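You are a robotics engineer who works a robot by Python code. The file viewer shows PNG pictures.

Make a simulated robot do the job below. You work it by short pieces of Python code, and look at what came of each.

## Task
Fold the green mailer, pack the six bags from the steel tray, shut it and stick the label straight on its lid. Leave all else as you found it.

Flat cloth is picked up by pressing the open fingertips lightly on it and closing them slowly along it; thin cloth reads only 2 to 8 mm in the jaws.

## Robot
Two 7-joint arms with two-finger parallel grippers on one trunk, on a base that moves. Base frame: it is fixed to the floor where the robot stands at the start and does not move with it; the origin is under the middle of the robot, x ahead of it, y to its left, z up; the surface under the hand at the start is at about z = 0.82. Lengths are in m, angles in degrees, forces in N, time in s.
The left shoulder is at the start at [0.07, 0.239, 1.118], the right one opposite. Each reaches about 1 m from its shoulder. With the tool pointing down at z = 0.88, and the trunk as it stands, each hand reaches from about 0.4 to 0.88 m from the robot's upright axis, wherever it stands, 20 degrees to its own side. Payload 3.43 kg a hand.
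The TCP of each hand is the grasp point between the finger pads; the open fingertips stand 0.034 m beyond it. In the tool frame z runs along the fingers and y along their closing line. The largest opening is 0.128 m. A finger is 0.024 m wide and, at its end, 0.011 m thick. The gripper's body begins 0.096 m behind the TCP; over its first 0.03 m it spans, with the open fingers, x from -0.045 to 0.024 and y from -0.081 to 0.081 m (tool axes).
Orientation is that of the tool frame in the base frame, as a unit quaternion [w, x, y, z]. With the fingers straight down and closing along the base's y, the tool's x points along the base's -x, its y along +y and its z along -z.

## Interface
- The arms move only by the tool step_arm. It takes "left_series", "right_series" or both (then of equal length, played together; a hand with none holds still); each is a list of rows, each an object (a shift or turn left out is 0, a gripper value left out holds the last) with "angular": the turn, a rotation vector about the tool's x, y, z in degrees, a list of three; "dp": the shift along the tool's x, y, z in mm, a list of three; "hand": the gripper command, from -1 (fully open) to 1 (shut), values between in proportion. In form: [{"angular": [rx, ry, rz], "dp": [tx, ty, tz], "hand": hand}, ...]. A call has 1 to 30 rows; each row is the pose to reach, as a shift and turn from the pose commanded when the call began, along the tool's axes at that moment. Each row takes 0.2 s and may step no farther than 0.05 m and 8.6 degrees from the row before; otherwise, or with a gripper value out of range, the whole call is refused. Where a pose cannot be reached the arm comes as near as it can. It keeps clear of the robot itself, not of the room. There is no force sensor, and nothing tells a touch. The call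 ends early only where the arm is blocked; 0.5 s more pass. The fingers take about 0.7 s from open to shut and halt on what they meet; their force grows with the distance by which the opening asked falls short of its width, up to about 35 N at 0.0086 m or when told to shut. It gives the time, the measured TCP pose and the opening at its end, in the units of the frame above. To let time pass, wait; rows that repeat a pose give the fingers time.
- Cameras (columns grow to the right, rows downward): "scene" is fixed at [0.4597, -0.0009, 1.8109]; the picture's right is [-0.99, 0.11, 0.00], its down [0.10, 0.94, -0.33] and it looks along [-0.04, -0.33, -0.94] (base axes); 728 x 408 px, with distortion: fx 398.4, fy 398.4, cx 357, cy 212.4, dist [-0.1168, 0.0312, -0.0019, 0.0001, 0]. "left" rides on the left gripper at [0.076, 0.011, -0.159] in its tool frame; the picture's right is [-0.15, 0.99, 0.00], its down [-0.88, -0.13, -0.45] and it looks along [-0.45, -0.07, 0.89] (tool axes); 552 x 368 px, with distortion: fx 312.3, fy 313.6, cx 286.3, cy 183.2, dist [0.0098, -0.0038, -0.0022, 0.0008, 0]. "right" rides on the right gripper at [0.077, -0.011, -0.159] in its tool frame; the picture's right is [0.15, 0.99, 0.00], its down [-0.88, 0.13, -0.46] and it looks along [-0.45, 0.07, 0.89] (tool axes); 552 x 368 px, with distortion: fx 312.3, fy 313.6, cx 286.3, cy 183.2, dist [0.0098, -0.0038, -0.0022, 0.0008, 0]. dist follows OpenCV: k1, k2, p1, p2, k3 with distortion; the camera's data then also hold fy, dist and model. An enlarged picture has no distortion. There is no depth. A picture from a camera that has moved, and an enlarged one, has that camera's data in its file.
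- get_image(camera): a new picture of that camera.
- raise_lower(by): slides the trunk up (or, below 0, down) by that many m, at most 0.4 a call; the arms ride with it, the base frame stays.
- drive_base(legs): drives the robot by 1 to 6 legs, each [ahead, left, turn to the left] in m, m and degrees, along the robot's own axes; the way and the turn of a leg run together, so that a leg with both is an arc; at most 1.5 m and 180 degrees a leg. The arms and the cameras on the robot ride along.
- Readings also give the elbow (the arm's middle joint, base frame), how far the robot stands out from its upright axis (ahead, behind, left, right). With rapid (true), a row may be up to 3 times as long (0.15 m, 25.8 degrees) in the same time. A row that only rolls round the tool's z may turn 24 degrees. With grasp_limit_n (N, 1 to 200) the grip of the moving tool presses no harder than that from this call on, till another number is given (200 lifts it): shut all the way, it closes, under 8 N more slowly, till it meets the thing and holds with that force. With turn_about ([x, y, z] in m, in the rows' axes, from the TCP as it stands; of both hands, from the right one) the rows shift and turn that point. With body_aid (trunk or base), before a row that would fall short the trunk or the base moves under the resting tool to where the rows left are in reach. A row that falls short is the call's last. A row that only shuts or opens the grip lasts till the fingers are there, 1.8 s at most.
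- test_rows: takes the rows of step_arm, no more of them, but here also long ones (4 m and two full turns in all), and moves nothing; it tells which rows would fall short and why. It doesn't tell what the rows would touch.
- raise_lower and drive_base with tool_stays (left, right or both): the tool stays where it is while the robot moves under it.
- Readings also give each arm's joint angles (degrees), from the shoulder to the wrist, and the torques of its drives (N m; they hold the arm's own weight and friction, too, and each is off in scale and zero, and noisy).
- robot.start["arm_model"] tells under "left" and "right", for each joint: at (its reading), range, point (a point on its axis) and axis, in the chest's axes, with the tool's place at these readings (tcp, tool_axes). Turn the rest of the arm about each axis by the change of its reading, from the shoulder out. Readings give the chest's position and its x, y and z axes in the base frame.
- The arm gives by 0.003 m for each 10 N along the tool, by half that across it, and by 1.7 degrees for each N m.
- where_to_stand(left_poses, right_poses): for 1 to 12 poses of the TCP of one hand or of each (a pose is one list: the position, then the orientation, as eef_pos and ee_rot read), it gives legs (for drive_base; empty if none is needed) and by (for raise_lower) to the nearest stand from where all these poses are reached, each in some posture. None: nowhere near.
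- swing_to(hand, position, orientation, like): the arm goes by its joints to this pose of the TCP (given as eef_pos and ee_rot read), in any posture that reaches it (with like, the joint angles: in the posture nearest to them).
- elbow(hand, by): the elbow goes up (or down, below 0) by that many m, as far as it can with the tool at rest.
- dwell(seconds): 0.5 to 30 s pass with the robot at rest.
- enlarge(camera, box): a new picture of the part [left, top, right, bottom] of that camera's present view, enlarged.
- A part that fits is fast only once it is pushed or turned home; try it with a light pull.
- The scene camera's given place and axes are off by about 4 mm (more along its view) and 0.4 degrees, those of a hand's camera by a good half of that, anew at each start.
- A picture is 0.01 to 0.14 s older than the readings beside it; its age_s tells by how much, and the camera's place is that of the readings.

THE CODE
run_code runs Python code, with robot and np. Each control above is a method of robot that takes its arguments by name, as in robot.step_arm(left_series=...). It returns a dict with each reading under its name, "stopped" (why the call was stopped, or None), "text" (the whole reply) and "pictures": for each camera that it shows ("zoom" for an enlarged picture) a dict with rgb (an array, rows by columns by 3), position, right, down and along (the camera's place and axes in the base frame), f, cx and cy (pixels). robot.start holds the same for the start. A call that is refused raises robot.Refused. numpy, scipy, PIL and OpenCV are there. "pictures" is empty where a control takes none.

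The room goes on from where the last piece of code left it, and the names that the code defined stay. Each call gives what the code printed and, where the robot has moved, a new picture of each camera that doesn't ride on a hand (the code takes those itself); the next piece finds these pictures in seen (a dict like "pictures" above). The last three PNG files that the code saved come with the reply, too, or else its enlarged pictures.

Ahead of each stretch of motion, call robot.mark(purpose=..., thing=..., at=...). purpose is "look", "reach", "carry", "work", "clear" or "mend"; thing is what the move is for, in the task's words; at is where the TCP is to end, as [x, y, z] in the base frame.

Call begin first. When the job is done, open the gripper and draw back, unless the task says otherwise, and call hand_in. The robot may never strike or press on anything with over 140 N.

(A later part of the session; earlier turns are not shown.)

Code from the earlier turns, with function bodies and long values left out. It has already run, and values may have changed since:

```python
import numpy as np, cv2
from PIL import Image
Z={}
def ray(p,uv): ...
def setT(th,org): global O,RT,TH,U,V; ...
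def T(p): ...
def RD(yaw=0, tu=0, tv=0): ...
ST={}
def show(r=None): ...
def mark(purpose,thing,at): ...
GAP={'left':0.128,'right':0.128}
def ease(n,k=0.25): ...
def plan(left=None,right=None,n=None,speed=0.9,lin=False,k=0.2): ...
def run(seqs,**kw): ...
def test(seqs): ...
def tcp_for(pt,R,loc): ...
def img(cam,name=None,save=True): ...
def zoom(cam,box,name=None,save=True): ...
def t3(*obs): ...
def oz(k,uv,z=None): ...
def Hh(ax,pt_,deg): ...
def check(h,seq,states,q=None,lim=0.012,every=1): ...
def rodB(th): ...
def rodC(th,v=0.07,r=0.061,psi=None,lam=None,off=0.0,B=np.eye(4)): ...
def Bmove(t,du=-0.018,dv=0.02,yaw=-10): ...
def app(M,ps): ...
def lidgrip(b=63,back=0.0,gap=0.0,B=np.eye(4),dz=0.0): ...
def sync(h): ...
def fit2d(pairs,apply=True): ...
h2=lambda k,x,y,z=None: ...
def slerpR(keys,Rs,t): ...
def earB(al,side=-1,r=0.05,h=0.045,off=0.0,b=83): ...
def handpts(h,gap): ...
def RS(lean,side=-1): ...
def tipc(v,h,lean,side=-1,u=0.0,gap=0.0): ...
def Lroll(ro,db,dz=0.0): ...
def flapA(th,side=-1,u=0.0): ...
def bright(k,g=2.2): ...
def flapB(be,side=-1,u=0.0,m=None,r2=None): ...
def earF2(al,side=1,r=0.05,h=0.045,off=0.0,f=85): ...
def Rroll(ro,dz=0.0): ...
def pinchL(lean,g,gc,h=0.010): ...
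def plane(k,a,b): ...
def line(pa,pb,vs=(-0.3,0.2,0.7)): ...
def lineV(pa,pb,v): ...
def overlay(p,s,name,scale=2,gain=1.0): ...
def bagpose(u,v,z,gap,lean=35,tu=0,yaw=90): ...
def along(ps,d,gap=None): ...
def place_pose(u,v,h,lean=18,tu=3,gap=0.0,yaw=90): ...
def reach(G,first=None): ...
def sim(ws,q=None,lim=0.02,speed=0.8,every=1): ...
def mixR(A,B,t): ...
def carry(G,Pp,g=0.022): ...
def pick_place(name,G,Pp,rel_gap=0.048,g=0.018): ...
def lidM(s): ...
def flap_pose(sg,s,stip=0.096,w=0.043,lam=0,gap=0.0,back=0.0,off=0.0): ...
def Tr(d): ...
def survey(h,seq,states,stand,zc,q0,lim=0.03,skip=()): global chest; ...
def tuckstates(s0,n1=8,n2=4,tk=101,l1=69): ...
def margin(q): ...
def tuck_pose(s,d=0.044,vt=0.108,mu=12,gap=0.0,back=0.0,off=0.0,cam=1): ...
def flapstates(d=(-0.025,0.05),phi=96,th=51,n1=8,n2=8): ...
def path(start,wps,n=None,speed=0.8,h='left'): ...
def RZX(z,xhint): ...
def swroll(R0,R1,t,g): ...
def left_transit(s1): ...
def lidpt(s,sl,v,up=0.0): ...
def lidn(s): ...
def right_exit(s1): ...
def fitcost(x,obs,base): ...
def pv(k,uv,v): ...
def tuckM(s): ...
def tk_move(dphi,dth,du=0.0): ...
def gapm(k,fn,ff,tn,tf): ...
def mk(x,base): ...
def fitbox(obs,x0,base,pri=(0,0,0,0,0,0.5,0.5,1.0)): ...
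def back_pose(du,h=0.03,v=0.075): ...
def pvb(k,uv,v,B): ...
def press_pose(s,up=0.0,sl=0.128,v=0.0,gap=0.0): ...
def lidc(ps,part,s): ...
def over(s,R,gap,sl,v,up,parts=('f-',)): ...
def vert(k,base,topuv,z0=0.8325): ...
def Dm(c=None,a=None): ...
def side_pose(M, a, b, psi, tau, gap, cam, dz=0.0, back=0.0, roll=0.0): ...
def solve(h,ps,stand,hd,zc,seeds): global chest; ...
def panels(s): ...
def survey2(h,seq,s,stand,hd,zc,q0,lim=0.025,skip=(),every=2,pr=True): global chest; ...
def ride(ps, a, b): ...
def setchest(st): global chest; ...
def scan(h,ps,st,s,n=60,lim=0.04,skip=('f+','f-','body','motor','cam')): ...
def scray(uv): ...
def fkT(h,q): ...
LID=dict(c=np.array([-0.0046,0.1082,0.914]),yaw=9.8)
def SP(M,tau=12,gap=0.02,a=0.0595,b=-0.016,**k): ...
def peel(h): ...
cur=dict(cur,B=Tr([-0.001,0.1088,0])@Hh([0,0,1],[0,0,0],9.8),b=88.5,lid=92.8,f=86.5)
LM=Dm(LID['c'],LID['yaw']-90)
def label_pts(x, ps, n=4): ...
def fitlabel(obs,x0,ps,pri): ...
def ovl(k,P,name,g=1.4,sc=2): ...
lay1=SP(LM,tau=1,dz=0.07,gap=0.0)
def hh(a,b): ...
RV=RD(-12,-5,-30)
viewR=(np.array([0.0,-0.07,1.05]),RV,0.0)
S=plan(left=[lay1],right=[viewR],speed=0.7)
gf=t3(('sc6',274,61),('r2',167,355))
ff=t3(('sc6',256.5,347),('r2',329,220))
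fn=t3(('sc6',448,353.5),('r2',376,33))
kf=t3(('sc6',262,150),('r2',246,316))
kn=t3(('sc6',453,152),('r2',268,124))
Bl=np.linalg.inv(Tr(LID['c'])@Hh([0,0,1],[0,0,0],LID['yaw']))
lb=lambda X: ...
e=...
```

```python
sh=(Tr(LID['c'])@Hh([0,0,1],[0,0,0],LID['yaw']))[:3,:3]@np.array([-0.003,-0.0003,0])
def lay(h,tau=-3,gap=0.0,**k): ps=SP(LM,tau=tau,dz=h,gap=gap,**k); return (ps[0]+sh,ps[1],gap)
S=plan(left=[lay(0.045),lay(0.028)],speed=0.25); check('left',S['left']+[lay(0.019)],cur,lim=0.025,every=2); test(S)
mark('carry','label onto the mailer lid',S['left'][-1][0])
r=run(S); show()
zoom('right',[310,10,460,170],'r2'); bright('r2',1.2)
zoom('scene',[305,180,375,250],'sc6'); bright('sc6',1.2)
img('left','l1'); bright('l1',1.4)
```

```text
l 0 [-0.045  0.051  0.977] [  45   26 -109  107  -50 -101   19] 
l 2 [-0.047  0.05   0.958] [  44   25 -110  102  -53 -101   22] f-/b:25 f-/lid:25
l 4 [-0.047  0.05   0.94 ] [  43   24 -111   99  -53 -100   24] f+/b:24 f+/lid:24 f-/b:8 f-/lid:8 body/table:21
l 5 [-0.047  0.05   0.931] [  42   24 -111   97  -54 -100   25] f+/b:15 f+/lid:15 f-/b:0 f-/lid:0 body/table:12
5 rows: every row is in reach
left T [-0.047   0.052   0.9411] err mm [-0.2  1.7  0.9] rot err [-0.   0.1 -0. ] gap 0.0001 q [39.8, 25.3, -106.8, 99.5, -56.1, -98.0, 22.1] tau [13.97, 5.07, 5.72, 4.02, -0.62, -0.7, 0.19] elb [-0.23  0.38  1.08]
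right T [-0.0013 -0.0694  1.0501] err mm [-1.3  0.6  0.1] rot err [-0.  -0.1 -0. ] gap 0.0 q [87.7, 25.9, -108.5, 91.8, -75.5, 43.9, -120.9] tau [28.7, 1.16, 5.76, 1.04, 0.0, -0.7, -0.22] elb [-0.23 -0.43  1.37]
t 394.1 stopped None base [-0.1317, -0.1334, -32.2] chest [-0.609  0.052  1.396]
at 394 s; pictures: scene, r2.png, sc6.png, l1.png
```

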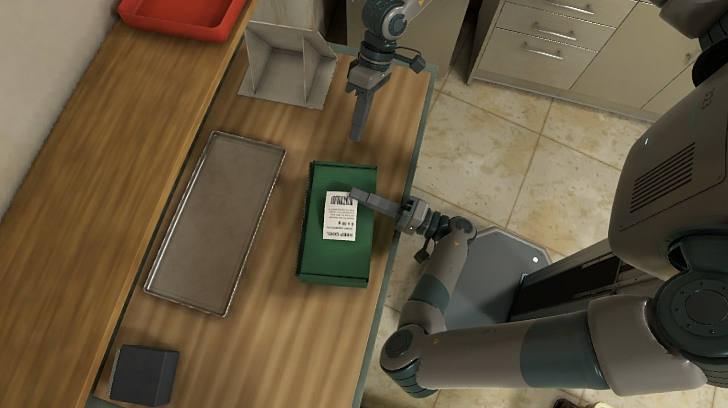

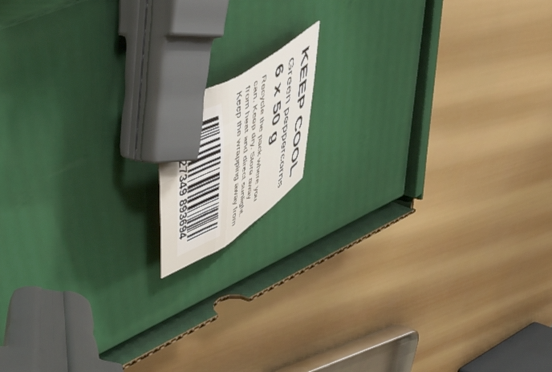

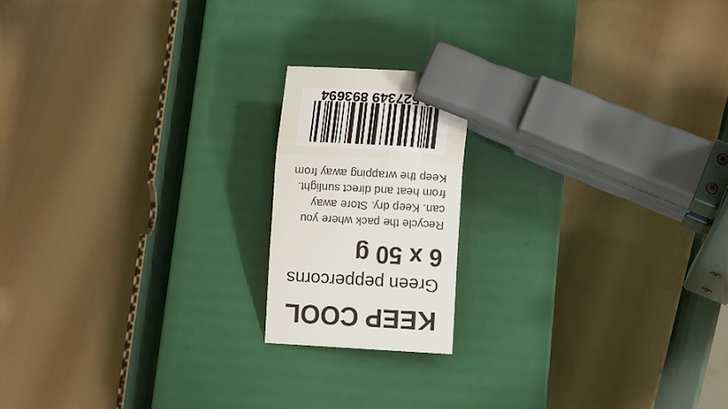

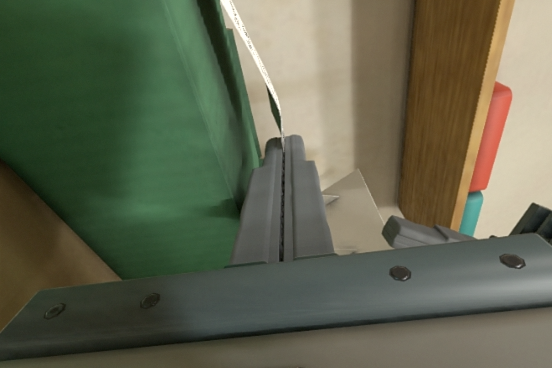

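```python
gf=t3(('sc6',287,66),('r2',161,278)); ff=t3(('sc6',265,342.5),('r2',302,178)); fn=t3(('sc6',452,354.5),('r2',320,20)); kf=t3(('sc6',277,150),('r2',226,246)); kn=t3(('sc6',463,163),('r2',221,84))
for n_,X in (('grip far',gf),('kink far',kf),('kink near',kn),('free far',ff),('free near',fn),('tips',ST['left_m'][0]+ST['left_m'][1][:,2]*0.034)): print(n_,lb(X))
e=ff-fn; print('free edge',np.linalg.norm(e),np.degrees(np.arctan2(e[1],e[0])),np.degrees(np.arcsin(e[2]/np.linalg.norm(e))))
for a,b in ((gf,ff),(kf,ff),(kn,fn)): e=b-a; print('long',np.linalg.norm(e).round(4),np.degrees(np.arctan2(e[1],e[0])).round(1),np.degrees(np.arcsin(e[2]/np.linalg.norm(e))).round(1))
```

```text
[0.0424 0.0568 0.9352] h mm 99.8 [0.2 0.2]
[0.022  0.1651 0.9129] h mm 77.5 [0. 0.]
[-0.0524  0.1534  0.9225] h mm 87.1 [0.3 0.3]
[0.0357 0.0934 0.9368] h mm 101.4 [0.5 0.5]
[-0.0374  0.0809  0.9405] h mm 105.1 [0.2 0.2]
grip far [ 0.0375 -0.0586  0.0212]
kink far [ 0.0371 -0.0215  0.0228]
kink near [-0.0369 -0.0213  0.0265]
free far [ 0.0359  0.0515 -0.0011]
free near [-0.0394  0.0527  0.0085]
tips [-0.0189 -0.0581  0.0288]
free edge 0.07594053662586105 8.896225632399117 -7.237708829155962
long 0.1124 100.7 -11.4
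long 0.0768 100.8 -18.1
long 0.0762 101.7 -13.6
at 394 s; pictures: none, as the robot has not moved
```

```python
LF=Tr(LID['c'])@Hh([0,0,1],[0,0,0],LID['yaw'])@Hh([0,1,0],[0,0,0],1.6)
RW_=LF[:3,:3]@RD(0,0,-2)
def wp(u,v,up): return (tcp_for((LF@[u,v,up,1])[:3],RW_,[0,0,0.034]),RW_,0.0)
l2_=lay(0.0215,tau=-1); l2_=(l2_[0]+LF[:3,1]*0.0005,l2_[1],0.0)
Wr=[(np.array([-0.005,0.04,1.05]),mixR(RV,RW_,0.55),0.0),wp(-0.002,0.038,0.04),wp(-0.002,0.041,0.008)]
S=plan(left=[l2_],right=Wr,speed=0.65); n=len(S['right'])
p,R=ST['left']; tt=np.minimum(1,np.arange(1,n+1)/4); S['left']=[(p+(l2_[0]-p)*t,mixR(R,l2_[1],t),0.0) for t in tt]
ex=[wp(-0.002,0.041,0.002),wp(-0.002,0.041,-0.0025)]
S['right']+=ex; S['left']+=[l2_]*2
check('right',S['right'],cur,lim=0.01,every=2); check('left',[l2_],cur,lim=0.02); test(S)
print('hand-hand',min(hh(a,b) for a,b in zip(S['left'],S['right'])),hh(l2_,wp(-0.03,0.02,0)))
test({'right':[wp(0.03,0.052,0),wp(0.03,-0.055,0),wp(-0.03,-0.055,0)]})
```

```text
r 0 [-0.001 -0.055  1.05 ] [  88   23 -109   90  -76   45 -121] 
r 2 [-0.003  0.002  1.05 ] [  91   13 -111   86  -77   51 -119] 
r 4 [-0.006  0.058  1.048] [  92    3 -112   80  -77   57 -120] 
r 6 [-0.009  0.121  1.019] [  89   -9 -114   69  -77   62 -123] 
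r 8 [-0.012  0.147  0.972] [  85  -17 -117   59  -78   65 -127] 
r 10 [-0.012  0.147  0.95 ] [  82  -18 -118   56  -79   64 -128] f+/lid:3 f-/lid:2
r 11 [-0.012  0.147  0.946] [  82  -18 -118   56  -79   63 -129] f+/lid:1 f-/lid:2
l 0 [-0.047  0.051  0.935] [  40   25 -106   99  -54  -97   22] f+/b:19 f+/lid:19 f-/b:3 f-/lid:3
12 rows: every row is in reach
hand-hand 0.05931303344050402 0.03834532700224374
3 rows: every row is in reach
at 394 s; pictures: scene
```

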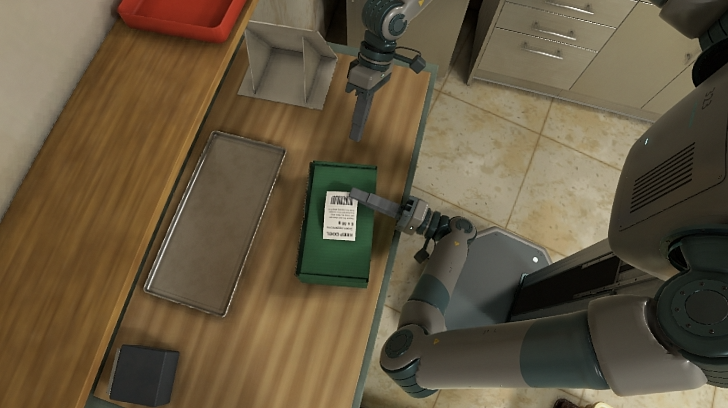

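```python
mark('work','label, pressed onto the lid',S['right'][-1][0])
r=run(S); show()
img('right','r1'); bright('r1',1.2)
zoom('right',[160,60,400,220],'r2'); bright('r2',1.1)
img('left','l1'); bright('l1',1.4)
```

```text
left T [-0.0481  0.0522  0.9332] err mm [-1.2  1.4 -1.7] rot err [-0.1 -0.1  0.2] gap 0.0001 q [39.3, 25.2, -106.5, 99.1, -54.9, -97.2, 22.3] tau [13.51, 3.15, 6.12, 3.66, -0.9, -0.3, 0.15] elb [-0.23  0.38  1.08]
right T [-0.0135  0.1495  0.9483] err mm [-1.   2.3  2.8] rot err [-0.1  0.3 -0. ] gap 0.0 q [81.7, -17.8, -117.7, 56.1, -79.7, 64.3, -127.8] tau [24.45, -2.51, 1.94, -0.57, -0.34, -0.63, -0.31] elb [-0.18 -0.12  1.32]
t 396.8 stopped None base [-0.1317, -0.1334, -32.2] chest [-0.61   0.053  1.398]
at 397 s; pictures: scene, r1.png, r2.png, l1.png
```

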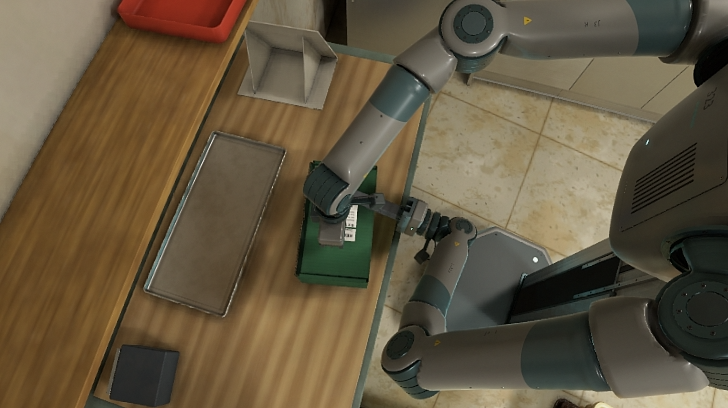

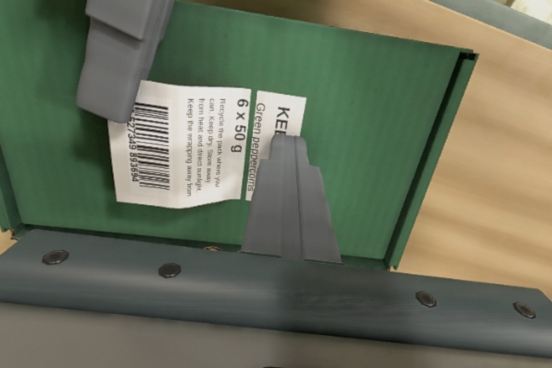

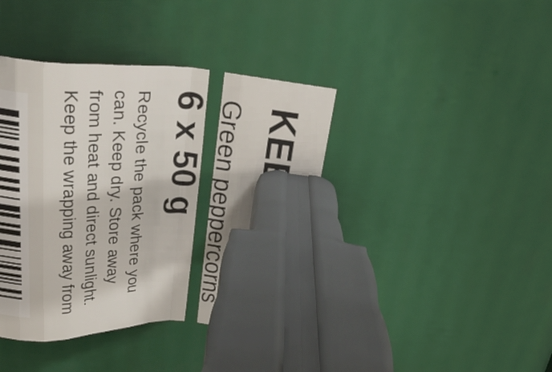

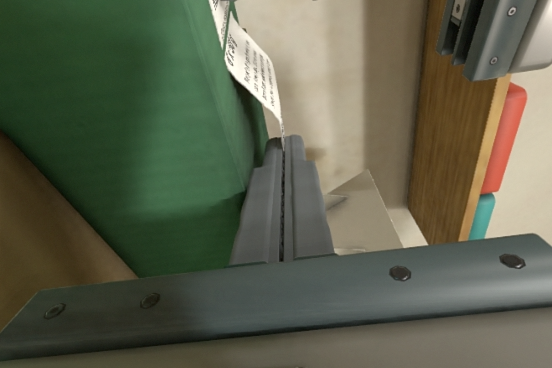

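```python
def onlid(k,uv,up=0.0):
    p=Z[k]; Mi=np.linalg.inv(LF); o=(Mi@np.r_[T(p['position']),1])[:3]; d=Mi[:3,:3]@((ray(p,np.array([uv],float))[0])@RT); return (o+d*(up-o[2])/d[2])[:2]
pts=[onlid('r2',uv) for uv in [(337,88),(224,72),(209,69),(197,322),(184,320),(324,172)]]; print(np.round(pts,4))
print('lid edge',np.round([onlid('r1',uv) for uv in [(180,0),(300,21),(440,46),(461,53),(385,262)]],4))
zoom('right',[225,80,275,210],'r3'); bright('r3',1.2)
zoom('left',[195,0,295,130],'l2'); bright('l2',1.3)
zoom('scene',[330,195,380,250],'sc6'); bright('sc6',1.2)
```

```text
[[-0.0396  0.0523]
 [-0.0395  0.0226]
 [-0.0397  0.0187]
 [ 0.0359  0.0223]
 [ 0.0357  0.0183]
 [-0.0165  0.0528]]
lid edge [[-0.0792 -0.0221]
 [-0.079   0.0417]
 [-0.0781  0.1223]
 [-0.0763  0.1357]
 [ 0.0788  0.1374]]
at 397 s; pictures: r3.png, l2.png, sc6.png
```

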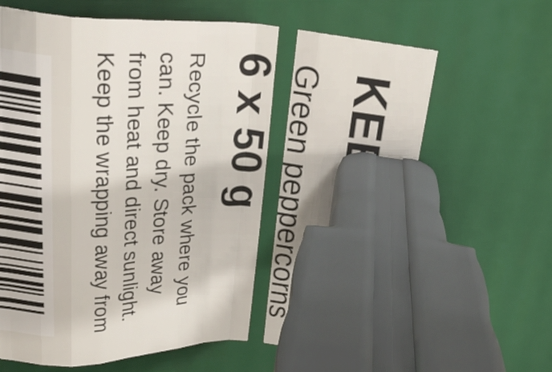

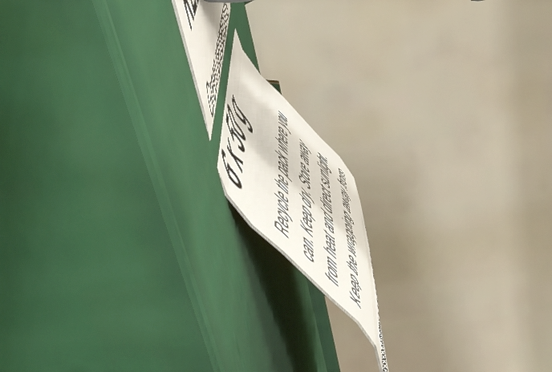

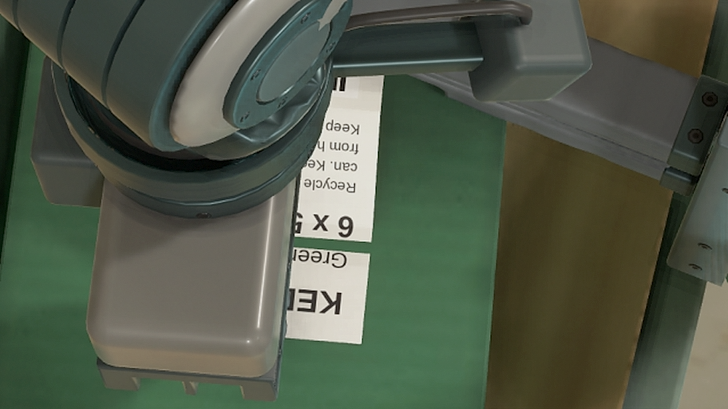

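```python
print(ST.keys(), GAP)
show()
```

```text
dict_keys(['left_m', 'left', 'right_m', 'right']) {'left': 0.0, 'right': 0.0}
left T [-0.0481  0.0522  0.9332] err mm [-1.2  1.4 -1.7] rot err [-0.1 -0.1  0.2] gap 0.0001 q [39.3, 25.2, -106.5, 99.1, -54.9, -97.2, 22.3] tau [13.51, 3.15, 6.12, 3.66, -0.9, -0.3, 0.15] elb [-0.23  0.38  1.08]
right T [-0.0135  0.1495  0.9483] err mm [-1.   2.3  2.8] rot err [-0.1  0.3 -0. ] gap 0.0 q [81.7, -17.8, -117.7, 56.1, -79.7, 64.3, -127.8] tau [24.45, -2.51, 1.94, -0.57, -0.34, -0.63, -0.31] elb [-0.18 -0.12  1.32]
t 396.8 stopped None base [-0.1317, -0.1334, -32.2] chest [-0.61   0.053  1.398]
at 397 s; pictures: none, as the robot has not moved
```

```python
zoom('scene',[295,155,385,290],'s_a')
img('left','l_a'); img('right','r_a')
print(np.round(LF,4)); print(np.round(LM,4)); print(l2_[0], np.round(l2_[1],3), l2_[2]); print(np.round(RW_,3))
```

```text
[[ 0.985  -0.1702  0.0275 -0.0046]
 [ 0.1701  0.9854  0.0048  0.1082]
 [-0.0279  0.      0.9996  0.914 ]
 [ 0.      0.      0.      1.    ]]
[[ 0.1702  0.9854  0.     -0.0046]
 [-0.9854  0.1702  0.      0.1082]
 [ 0.      0.      1.      0.914 ]
 [ 0.      0.      0.      1.    ]]
[-0.047   0.0508  0.9349] [[ 0.125 -0.017  0.992]
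 [ 0.992  0.002 -0.125]
 [ 0.     1.     0.017]] 0.0
[[-0.985 -0.169 -0.033]
 [-0.17   0.985  0.03 ]
 [ 0.028  0.035 -0.999]]
at 397 s; pictures: s_a.png, l_a.png, r_a.png
```

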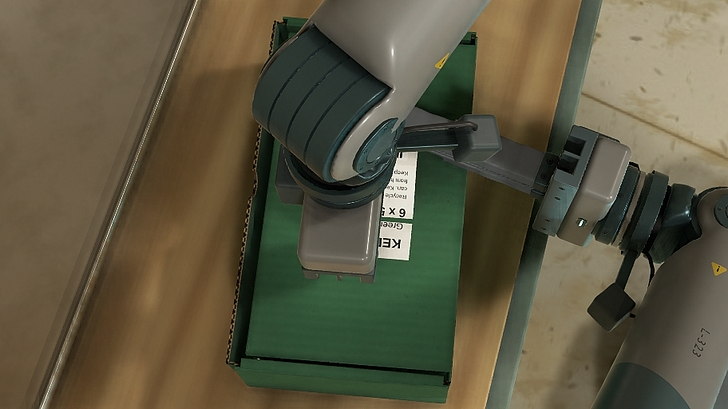

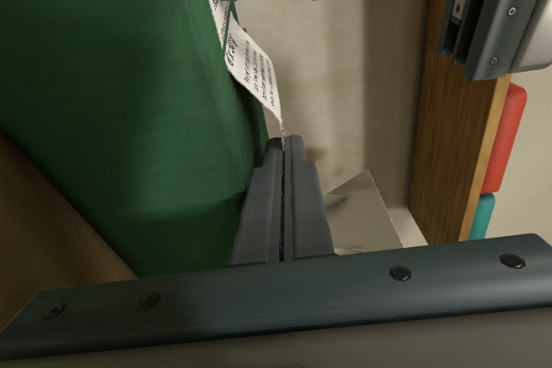

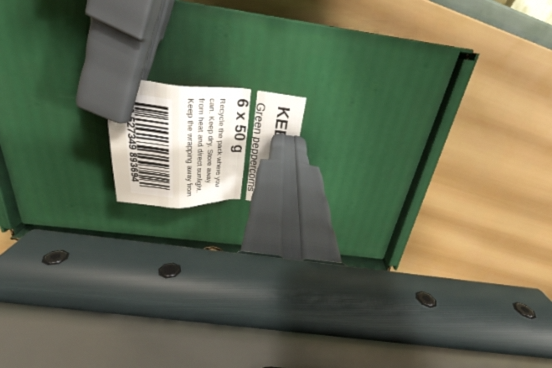

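```python
zoom('right',[200,70,320,150],'r_z1'); zoom('left',[200,0,350,160],'l_z1'); zoom('right',[60,40,260,220],'r_z2')
```

```text
at 397 s; pictures: r_z1.png, l_z1.png, r_z2.png
```

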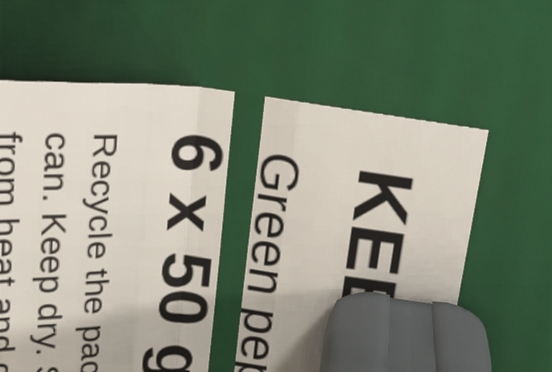

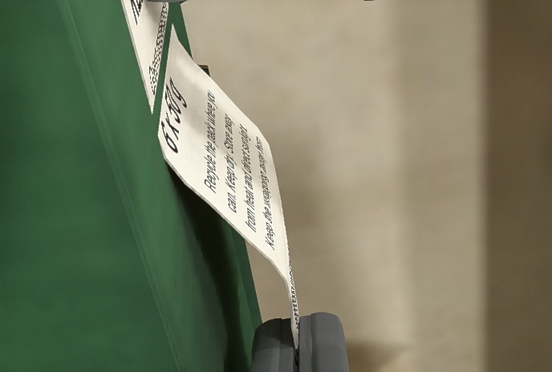

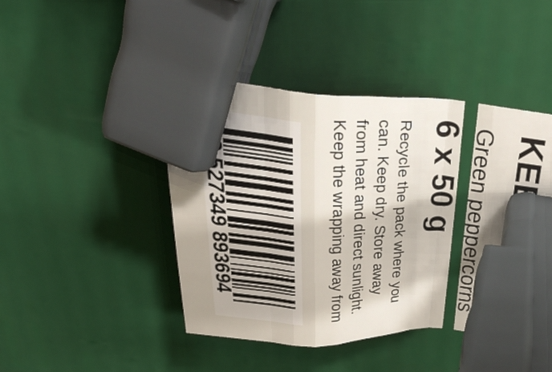

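```python
p0,R0=ST['left']; ev=LF[:3,1]; eu=LF[:3,0]; ez=np.array([0,0,1.])
prof=[(0.0,0.0,0.003,0.0),(0.0,0.0,0.006,0.007),(0.0,-0.002,0.007,0.012),(0.0,-0.006,0.007,0.013),(0,-0.011,0.007,0.013),(0,-0.017,0.007,0.013),(0,-0.023,0.007,0.013),(-0.002,-0.029,0.008,0.013),(-0.006,-0.033,0.009,0.013),(-0.010,-0.035,0.010,0.013)]
seq=[(p0+a*eu+b*ev+c*ez,R0,g) for a,b,c,g in prof]
print([round(hh(s,(ST['right'][0],ST['right'][1],0.0)),3) for s in seq[::3]])
test({'left':seq})
mark('clear','label',seq[-1][0])
r=run({'left':seq}); show()
img('right','r_b'); img('left','l_b'); zoom('scene',[295,155,385,290],'s_b')
```

```text
[np.float64(0.067), np.float64(0.072), np.float64(0.079), np.float64(0.083)]
10 rows: every row is in reach
left T [-0.0529  0.0145  0.9446] err mm [-2.1 -0.1 -0.6] rot err [-0.4  0.2 -0.1] gap 0.013 q [39.8, 21.1, -105.4, 99.0, -53.3, -98.3, 19.0] tau [13.34, 3.38, 5.07, 4.3, -0.8, -0.74, 0.16] elb [-0.22  0.35  1.08]
right T [-0.0134  0.1496  0.9483] err mm [-0.9  2.3  2.8] rot err [-0.   0.2 -0. ] gap 0.0 q [81.9, -17.8, -117.6, 56.2, -79.6, 64.4, -127.7] tau [23.97, -1.92, 1.69, -0.64, -0.24, -0.46, -0.26] elb [-0.18 -0.12  1.33]
t 399.3 stopped None base [-0.1317, -0.1334, -32.2] chest [-0.61   0.052  1.396]
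at 399 s; pictures: scene, r_b.png, l_b.png, s_b.png
```

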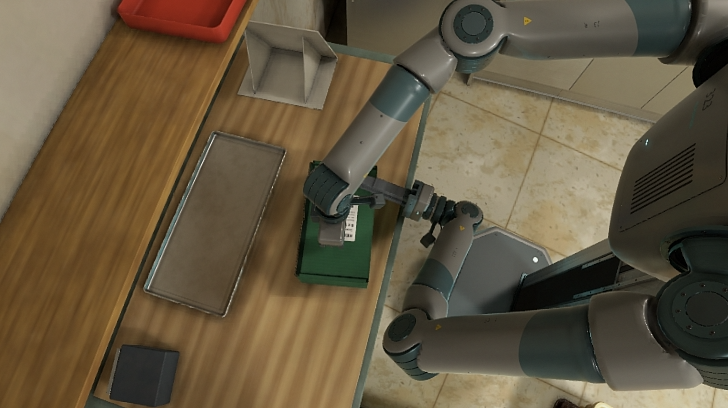

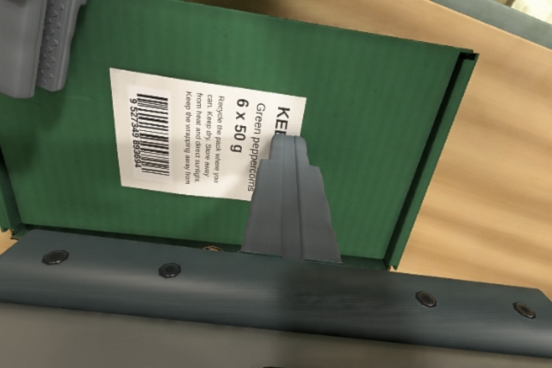

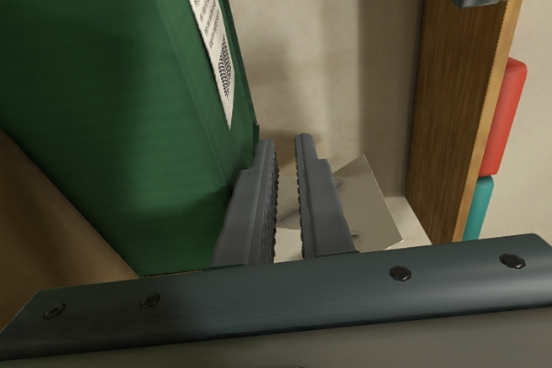

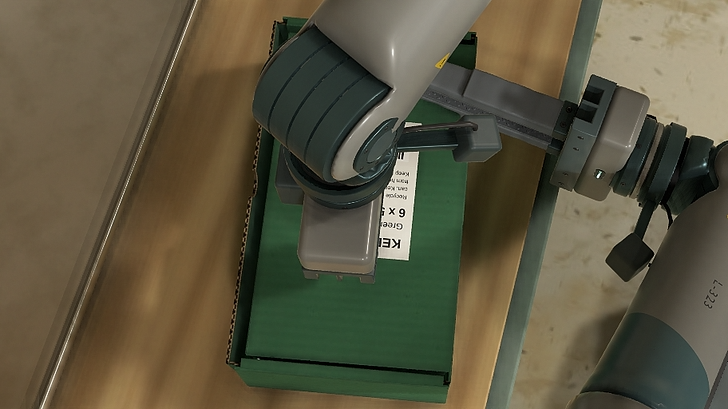

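```python
z=zoom('right',[90,45,330,205],'r_z3')
z2=zoom('left',[170,0,290,140],'l_z3')
for uv in [(110,68.5),(121,186),(306.5,97.5)]:
    print(uv,np.round(onlid('r_b',uv),4))
```

```text
(110, 68.5) [-0.0394 -0.0613]
(121, 186) [ 0.0365 -0.0621]
(306.5, 97.5) [-0.0395  0.0525]
at 399 s; pictures: r_z3.png, l_z3.png
```

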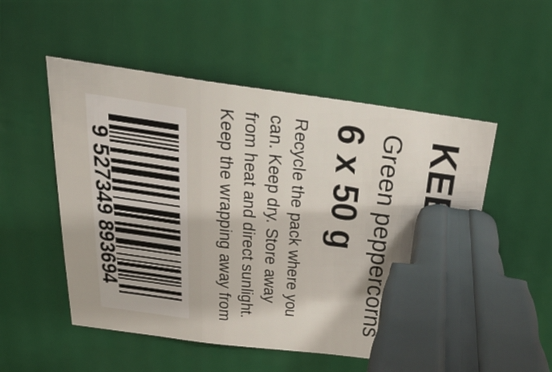

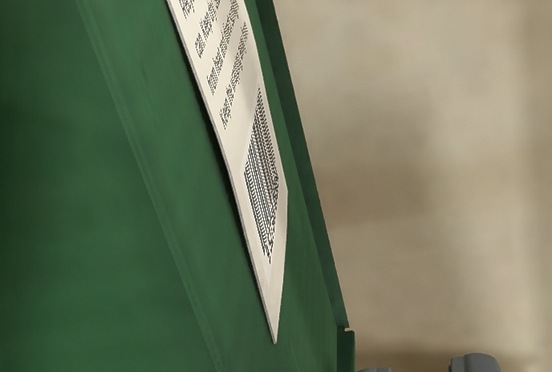

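```python
print(LID)
LFi=np.linalg.inv(LF)
def lidpts(h,ps):
    P=np.vstack([ps[0]+v@ps[1].T for v in handpts(h,ps[2]).values()]); return (LFi@np.c_[P,np.ones(len(P))].T).T[:,:3]
pm,Rm=ST['left_m']
Q=lidpts('left',(pm,Rm,0.013))
for a,b in [(-0.04,-0.02),(-0.05,-0.04),(-0.06,-0.05),(-0.07,-0.06),(-0.08,-0.07),(-0.09,-0.08),(-0.1,-0.09),(-0.12,-0.1),(-0.2,-0.12)]:
    m=(Q[:,0]>a)&(Q[:,0]<=b)
    if m.any(): print(a,b,np.round(Q[m,2].min(),4),np.round(Q[m,1].min(),3),np.round(Q[m,1].max(),3))
# lid edges in right camera
for uv in [(200,5),(300,24),(400,40),(470,52),(390,270),(300,258),(22,230)]:
    print(uv,np.round(onlid('r_b',uv),4))
p0,R0=ST['left']
for dv in (0,-0.01,-0.015):
    Lp=(p0+dv*ev-0.012*ez,R0,0.013)
    print(dv,[round(hh(Lp,wp(u,-0.056,-0.002)),4) for u in (-0.028,-0.002,0.024)])
```

```text
{'c': array([-0.0046,  0.1082,  0.914 ]), 'yaw': 9.8}
-0.04 -0.02 0.0134 -0.106 -0.08
-0.05 -0.04 0.0129 -0.104 -0.076
-0.06 -0.05 0.0065 -0.101 -0.072
-0.07 -0.06 0.006 -0.099 -0.068
-0.08 -0.07 0.0055 -0.097 -0.065
-0.09 -0.08 0.005 -0.094 -0.062
-0.1 -0.09 0.0047 -0.09 -0.059
-0.12 -0.1 -0.0013 -0.088 -0.05
-0.2 -0.12 -0.0583 -0.103 0.065
(200, 5) [-0.0784 -0.0117]
(300, 24) [-0.0775  0.042 ]
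(400, 40) [-0.0778  0.0988]
(470, 52) [-0.0775  0.1407]
(390, 270) [0.0865 0.144 ]
(300, 258) [0.0832 0.0692]
(22, 230) [ 0.0826 -0.135 ]
0 [np.float64(0.0048), np.float64(0.0143), np.float64(0.0377)]
-0.01 [np.float64(0.0143), np.float64(0.0224), np.float64(0.0414)]
-0.015 [np.float64(0.0188), np.float64(0.0268), np.float64(0.044)]
at 399 s; pictures: none, as the robot has not moved
```

```python
p0,R0=ST['left']
seq=[(p0+b*ev+c*ez,R0,0.013) for b,c in [(-0.003,0),(-0.008,-0.002),(-0.011,-0.005),(-0.012,-0.008),(-0.012,-0.0095)]]
mark('reach','green mailer',seq[-1][0])
r=run({'left':seq}); show()
img('left','l_c'); img('right','r_c')
```

```text
left T [-0.0495  0.0042  0.9381] err mm [-0.7  1.4  2.4] rot err [-0.2 -0.   0.1] gap 0.0117 q [39.4, 19.6, -104.9, 96.3, -53.1, -97.5, 19.5] tau [11.46, 1.56, 5.08, 1.73, 0.55, 0.99, 0.34] elb [-0.22  0.34  1.07]
right T [-0.0136  0.1496  0.9483] err mm [-1.1  2.4  2.8] rot err [-0.2  0.  -0. ] gap 0.0 q [81.8, -17.8, -117.7, 56.1, -79.7, 64.4, -127.8] tau [23.78, -2.72, 2.23, 0.09, 0.12, -0.44, -0.28] elb [-0.18 -0.12  1.33]
t 400.6 stopped None base [-0.1317, -0.1334, -32.2] chest [-0.611  0.054  1.396]
at 401 s; pictures: scene, l_c.png, r_c.png
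```

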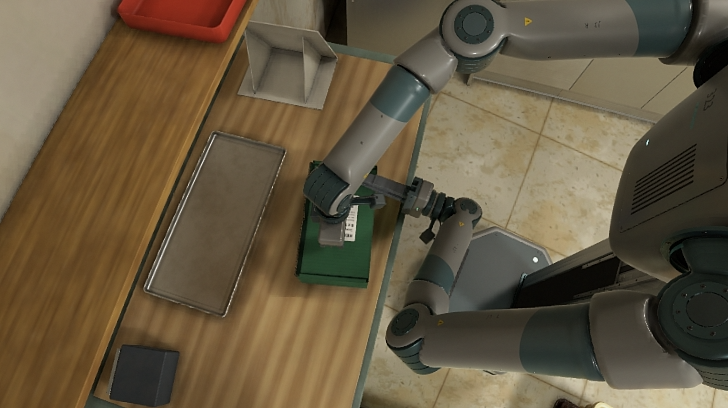

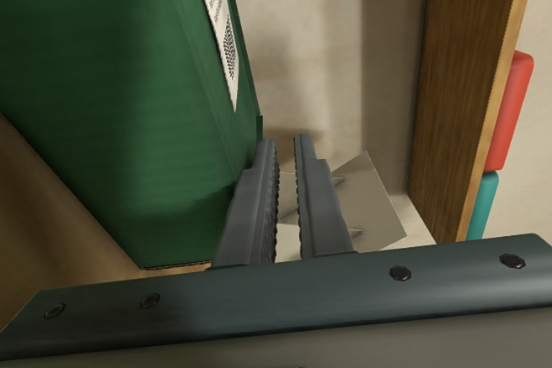

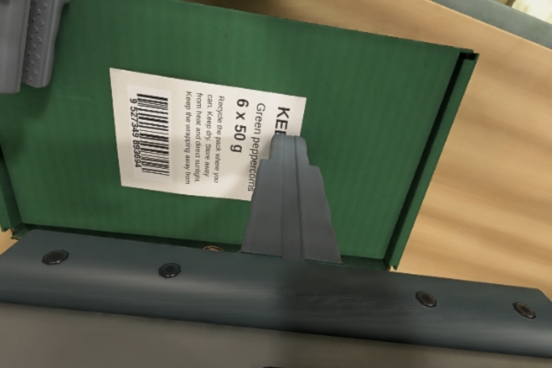

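```python
vs=0.041+(-0.056-0.041)*np.array(ease(14,0.25))
seq=[wp(-0.002,v,-0.0025) for v in vs]
test({'right':seq})
mark('work','label',seq[-1][0])
r=run({'right':seq}); show()
img('left','l_d'); img('right','r_d'); zoom('scene',[295,155,385,290],'s_d')
```

```text
14 rows: every row is in reach
left T [-0.0476  0.0031  0.9389] err mm [1.2 0.3 3.2] rot err [-0.5  0.1  0.1] gap 0.0117 q [39.4, 19.4, -104.8, 96.0, -53.2, -97.4, 19.7] tau [9.87, 3.71, 3.91, 2.16, 0.65, 0.11, 0.19] elb [-0.23  0.34  1.07]
right T [0.0039 0.0558 0.9485] err mm [-0.1  4.1  3. ] rot err [ 0.1  0.2 -0. ] gap 0.0 q [84.2, -7.1, -118.7, 64.7, -79.9, 61.6, -130.8] tau [27.1, 3.06, 0.35, -2.0, -0.94, 0.67, -0.25] elb [-0.17 -0.2   1.34]
t 403.9 stopped None base [-0.1318, -0.1334, -32.2] chest [-0.611  0.053  1.397]
at 404 s; pictures: scene, l_d.png, r_d.png, s_d.png
```

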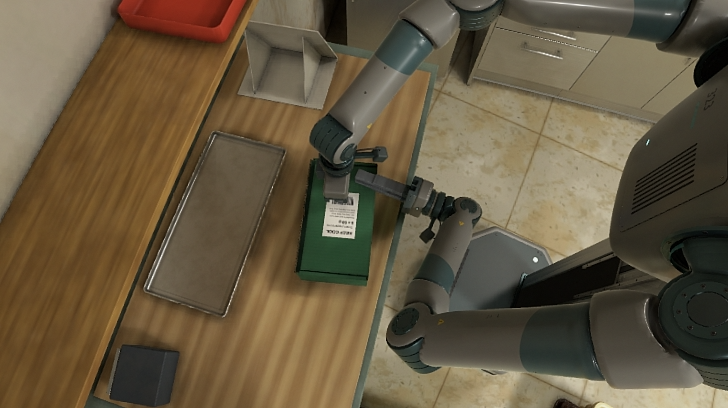

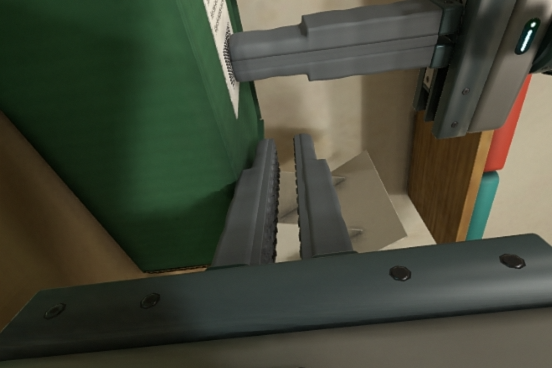

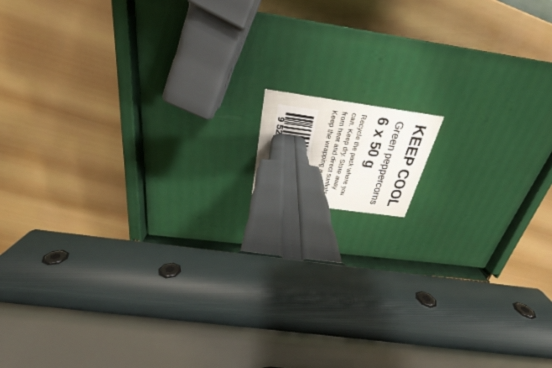

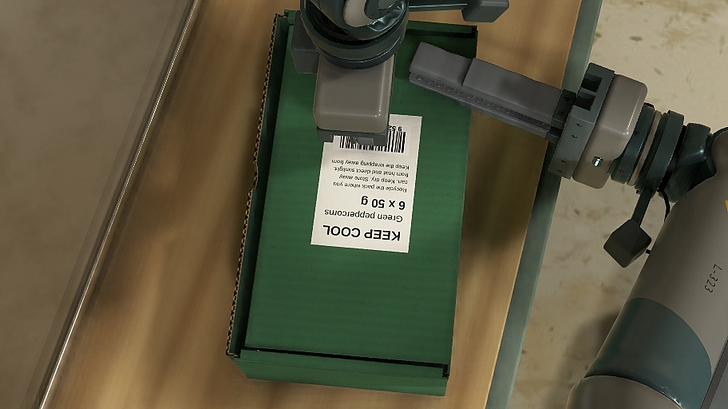

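```python
cs=[onlid('r_d',uv) for uv in [(265,89.5),(443.5,116),(404,217.5)]]
print(np.round(cs,4))
for uv in [(300,20),(400,36),(500,53),(131,150),(122,70),(146,238),(487,268)]:
    print(uv,np.round(onlid('r_d',uv),4))
zoom('left',[170,0,290,140],'l_z4'); zoom('right',[240,70,460,230],'r_z4')
```

```text
[[-0.0387 -0.0676]
 [-0.0379  0.0456]
 [ 0.0387  0.0449]]
(300, 20) [-0.0775 -0.053 ]
(400, 36) [-0.0778  0.0038]
(500, 53) [-0.0774  0.0645]
(131, 150) [ 0.0106 -0.1481]
(122, 70) [-0.0379 -0.1493]
(146, 238) [ 0.0798 -0.1427]
(487, 268) [0.0783 0.1296]
at 404 s; pictures: l_z4.png, r_z4.png
```

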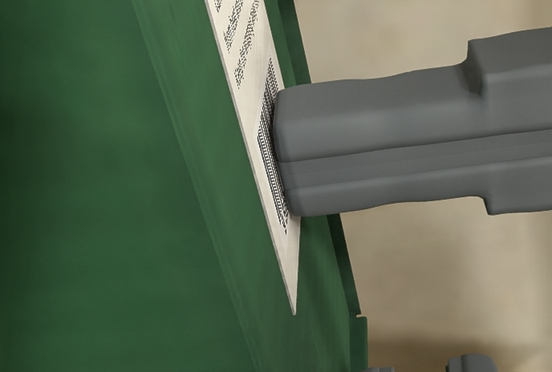

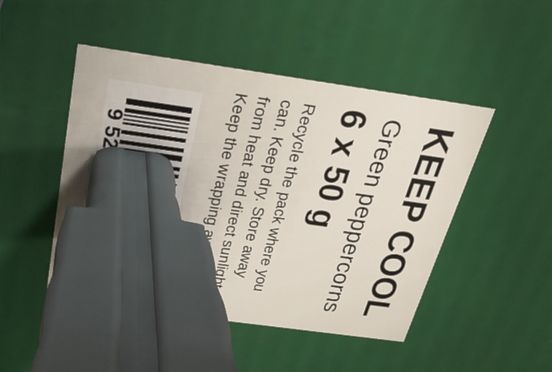

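```python
from scipy.interpolate import interp1d
pts=np.array([(-0.002,-0.056),(-0.010,-0.0615),(-0.022,-0.0625),(-0.027,-0.057),(-0.027,0.035),(-0.022,0.0415),(0.021,0.0415),(0.027,0.035),(0.027,-0.058),(0.022,-0.065)])
s=np.r_[0,np.cumsum(np.linalg.norm(np.diff(pts,axis=0),axis=1))]; f=interp1d(s/s[-1],pts,axis=0)
print('len',s[-1])
seq=[wp(*f(min(1,t)),-0.002) for t in ease(30,0.1)]
print(min(hh(ST['left_m']+(0.012,),q) for q in seq))
test({'right':seq})
```

```text
len 0.2828317108788734
0.010978311496791847
30 rows: every row is in reach
at 404 s; pictures: scene
```

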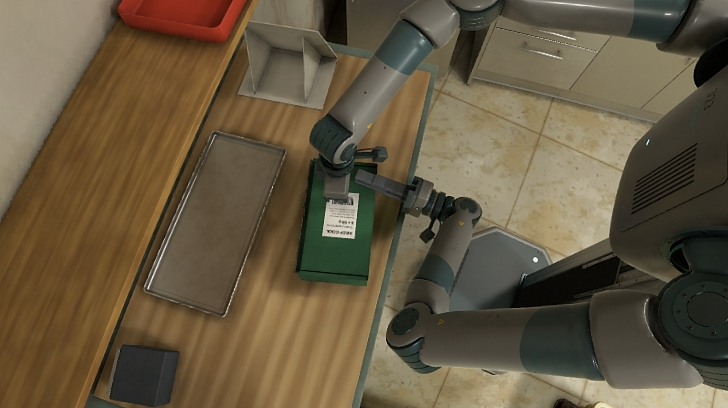

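```python
mark('work','label',seq[-1][0])
r=run({'right':seq}); show()
img('right','r_e'); zoom('left',[170,0,290,140],'l_z5'); zoom('scene',[295,155,385,290],'s_e')
```

```text
left T [-0.047   0.0029  0.939 ] err mm [1.8 0.1 3.3] rot err [ 0.1 -0.2  0.2] gap 0.0118 q [39.4, 19.3, -104.8, 95.9, -53.3, -97.5, 19.4] tau [10.39, 3.58, 3.78, 1.18, 0.61, -0.19, 0.3] elb [-0.23  0.34  1.07]
right T [0.0299 0.0514 0.9477] err mm [0.7 4.5 2.3] rot err [ 0.1  0.1 -0. ] gap 0.0 q [82.6, -8.3, -117.1, 57.6, -79.1, 63.7, -136.3] tau [27.08, 2.83, -0.25, -0.8, -0.78, 0.85, -0.19] elb [-0.17 -0.18  1.33]
t 410.3 stopped None base [-0.1317, -0.1334, -32.2] chest [-0.611  0.052  1.397]
at 410 s; pictures: scene, r_e.png, l_z5.png, s_e.png
```

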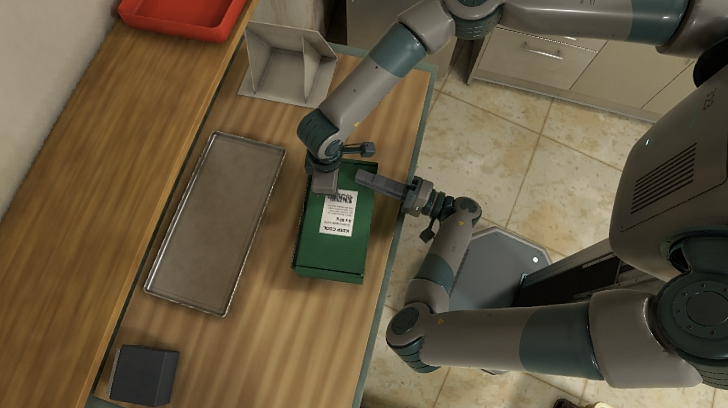

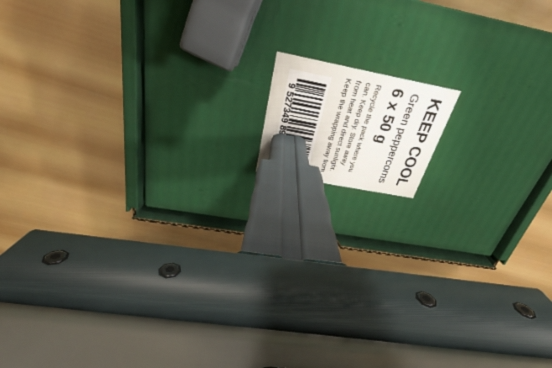

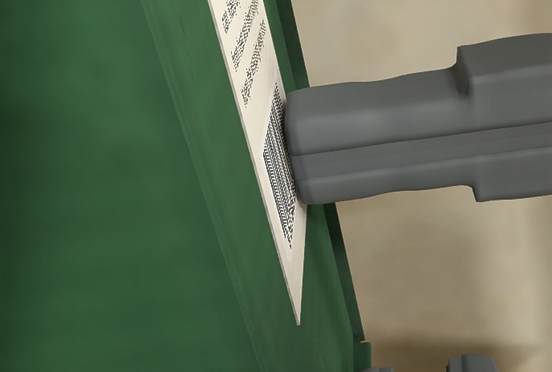

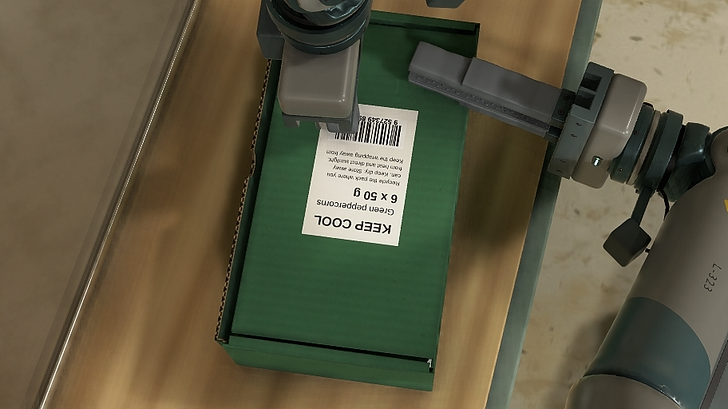

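```python
cs=[onlid('r_e',uv) for uv in [(276.5,51.5),(461,90.5),(413,198)]]
print(np.round(cs,4)); print('finger',np.round(lidpts('right',ST['right_m']+(0.0,))[np.argsort(lidpts('right',ST['right_m']+(0.0,))[:,2])[:20]].mean(0),4))
zoom('right',[240,35,480,215],'r_z5')
pl,Rl=ST['left']; pr,Rr=ST['right']
print(robot.start['arm_model']['left'][5] if isinstance(robot.start['arm_model']['left'],list) else {k:v for k,v in robot.start['arm_model']['left'].items()})
Lw=[(pl+[0,0,0.02],Rl,0.013),(pl+[-0.04,0.01,0.06],Rl,0.04),(np.array([-0.15,0.08,1.04]),Rl,0.128)]
Rw=[(pr+[0,0,0.025],Rr,0.0),(pr+[0,-0.03,0.10],Rr,0.04),(np.array([-0.01,-0.13,1.11]),RD(0,-8,-8),0.128)]
sq=plan(left=Lw,right=Rw,speed=0.6)
test(sq)
print([round(hh(a,b),3) for a,b in zip(sq['left'],sq['right'])])
for a in sq['left']:
    Q=lidpts('left',a); m=Q[:,0]>-0.082
    print(np.round(a[0],3),round(a[2],3), np.round(Q[m,2].min(),4) if m.any() else None)
```

```text
[[-0.0367 -0.0731]
 [-0.031   0.0403]
 [ 0.0448  0.0363]]
finger [ 0.0257 -0.0658  0.0002]
{'at': [96.33, 4.44, -72.33, 59.3, -93.95, 108.67, -124.75], 'range': [[-66.0, 170.0], [-23.0, 147.0], [-147.0, 147.0], [2.0, 144.0], [-164.0, 164.0], [-115.0, 115.0], [-172.0, 172.0]], 'point': [[0.0661, 0.1656, 0.0003], [0.0661, 0.2417, 0.0001], [0.1934, 0.2517, 0.0146], [0.4917, 0.244, 0.0588], [0.577, 0.1784, 0.0919], [0.7003, 0.0006, 0.1665], [0.7007, 0.0005, 0.1115]], 'axis': [[0.0, -1.0, 0.0021], [-0.1137, 0.002, 0.9935], [-0.9905, -0.0777, -0.1132], [0.1317, -0.3046, -0.9433], [-0.5391, 0.7766, -0.326], [0.8209, 0.5711, 0.0031], [-0.0061, 0.0033, 1.0]], 'slides': [False, False, False, False, False, False, False], 'tcp': [0.7018, -0.0002, -0.0695], 'tool_axes': [[-1.0, -0.0014, -0.0061], [-0.0013, 1.0, -0.0034], [0.0061, -0.0033, -1.0]]}
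11 rows: every row is in reach
[np.float64(0.037), np.float64(0.036), np.float64(0.046), np.float64(0.062), np.float64(0.071), np.float64(0.079), np.float64(0.086), np.float64(0.095), np.float64(0.11), np.float64(0.134), np.float64(0.149)]
[-0.049  0.003  0.945] 0.013 0.0063
[-0.05   0.003  0.961] 0.016 0.0207
[-0.062  0.005  0.976] 0.025 0.0311
[-0.079  0.01   0.989] 0.034 0.0455
[-0.093  0.015  0.999] 0.045 0.0506
[-0.105  0.022  1.009] 0.061 0.0528
[-0.116  0.032  1.018] 0.076 None
[-0.127  0.043  1.026] 0.091 None
[-0.137  0.057  1.033] 0.106 None
[-0.146  0.072  1.038] 0.121 None
[-0.15  0.08  1.04] 0.128 None
at 410 s; pictures: scene, r_z5.png
```

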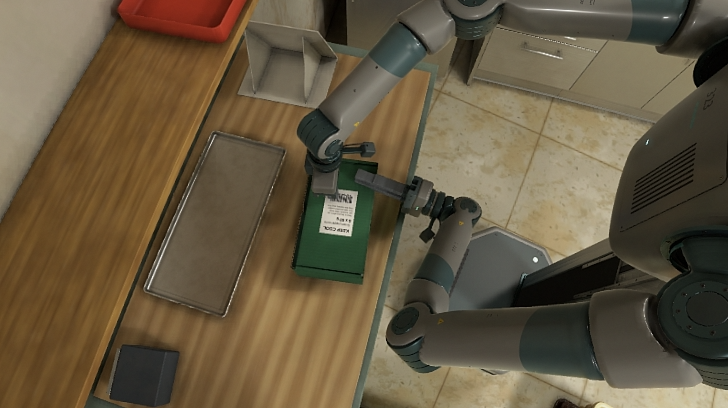

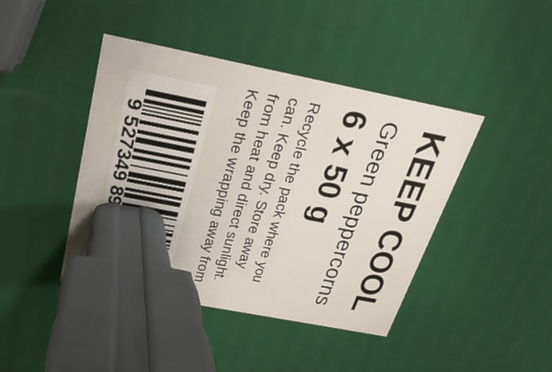

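```python
mark('clear','green mailer',Rw[-1][0])
r=run(sq); show()
zoom('scene',[280,150,390,295],'s_f'); img('right','r_f'); img('left','l_f')
```

```text
left T [-0.1495  0.0786  1.0381] err mm [ 0.5 -1.4 -1.9] rot err [-0.  -0.  -0.2] gap 0.128 q [24.5, 31.9, -93.6, 126.3, -69.0, -98.2, -2.8] tau [8.76, 6.67, 4.61, 6.62, -0.76, -0.34, 0.26] elb [-0.31  0.44  1.05]
right T [-0.0109 -0.1274  1.1089] err mm [-0.9  2.6 -1.1] rot err [-0.1 -0.   0.2] gap 0.1278 q [103.0, 23.5, -117.1, 99.7, -85.2, 56.0, -117.2] tau [28.52, 0.09, 5.11, -0.89, -0.21, -0.32, -0.27] elb [-0.23 -0.42  1.47]
t 413.1 stopped None base [-0.1317, -0.1334, -32.2] chest [-0.611  0.051  1.396]
at 413 s; pictures: scene, s_f.png, r_f.png, l_f.png
```

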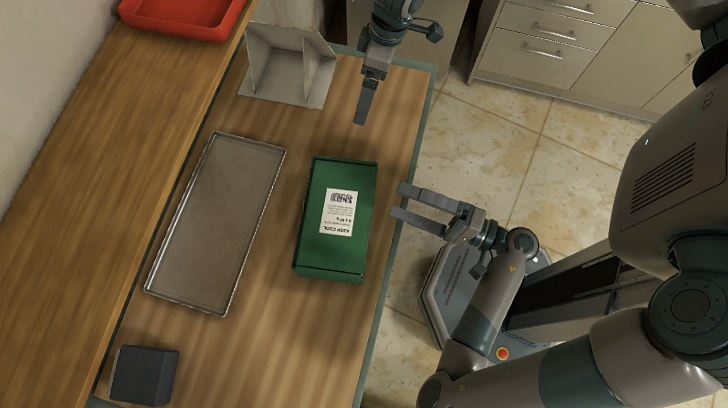

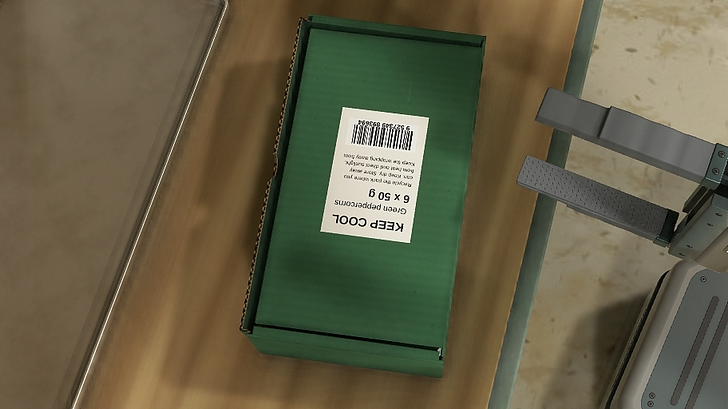

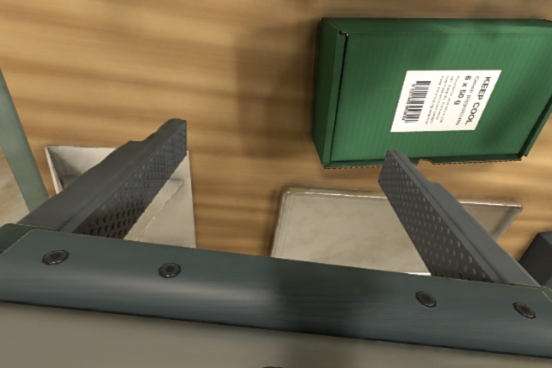

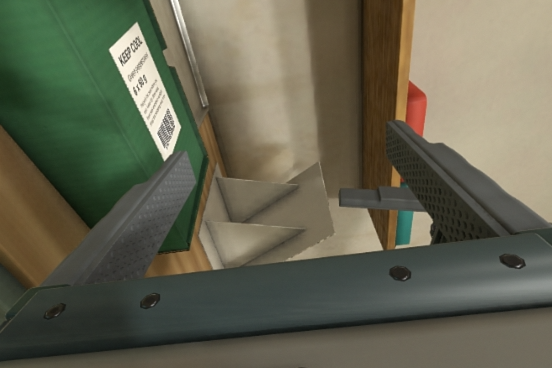

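```python
zoom('right',[305,5,552,175],'r_g'); zoom('left',[0,0,240,270],'l_g')
a=robot.start['pictures']['scene']['rgb']; b=img('scene','s_fin',save=False)['rgb']
Image.fromarray(np.vstack([a,b])).save('cmp.png')
```

```text
at 413 s; pictures: r_g.png, l_g.png, cmp.png
```

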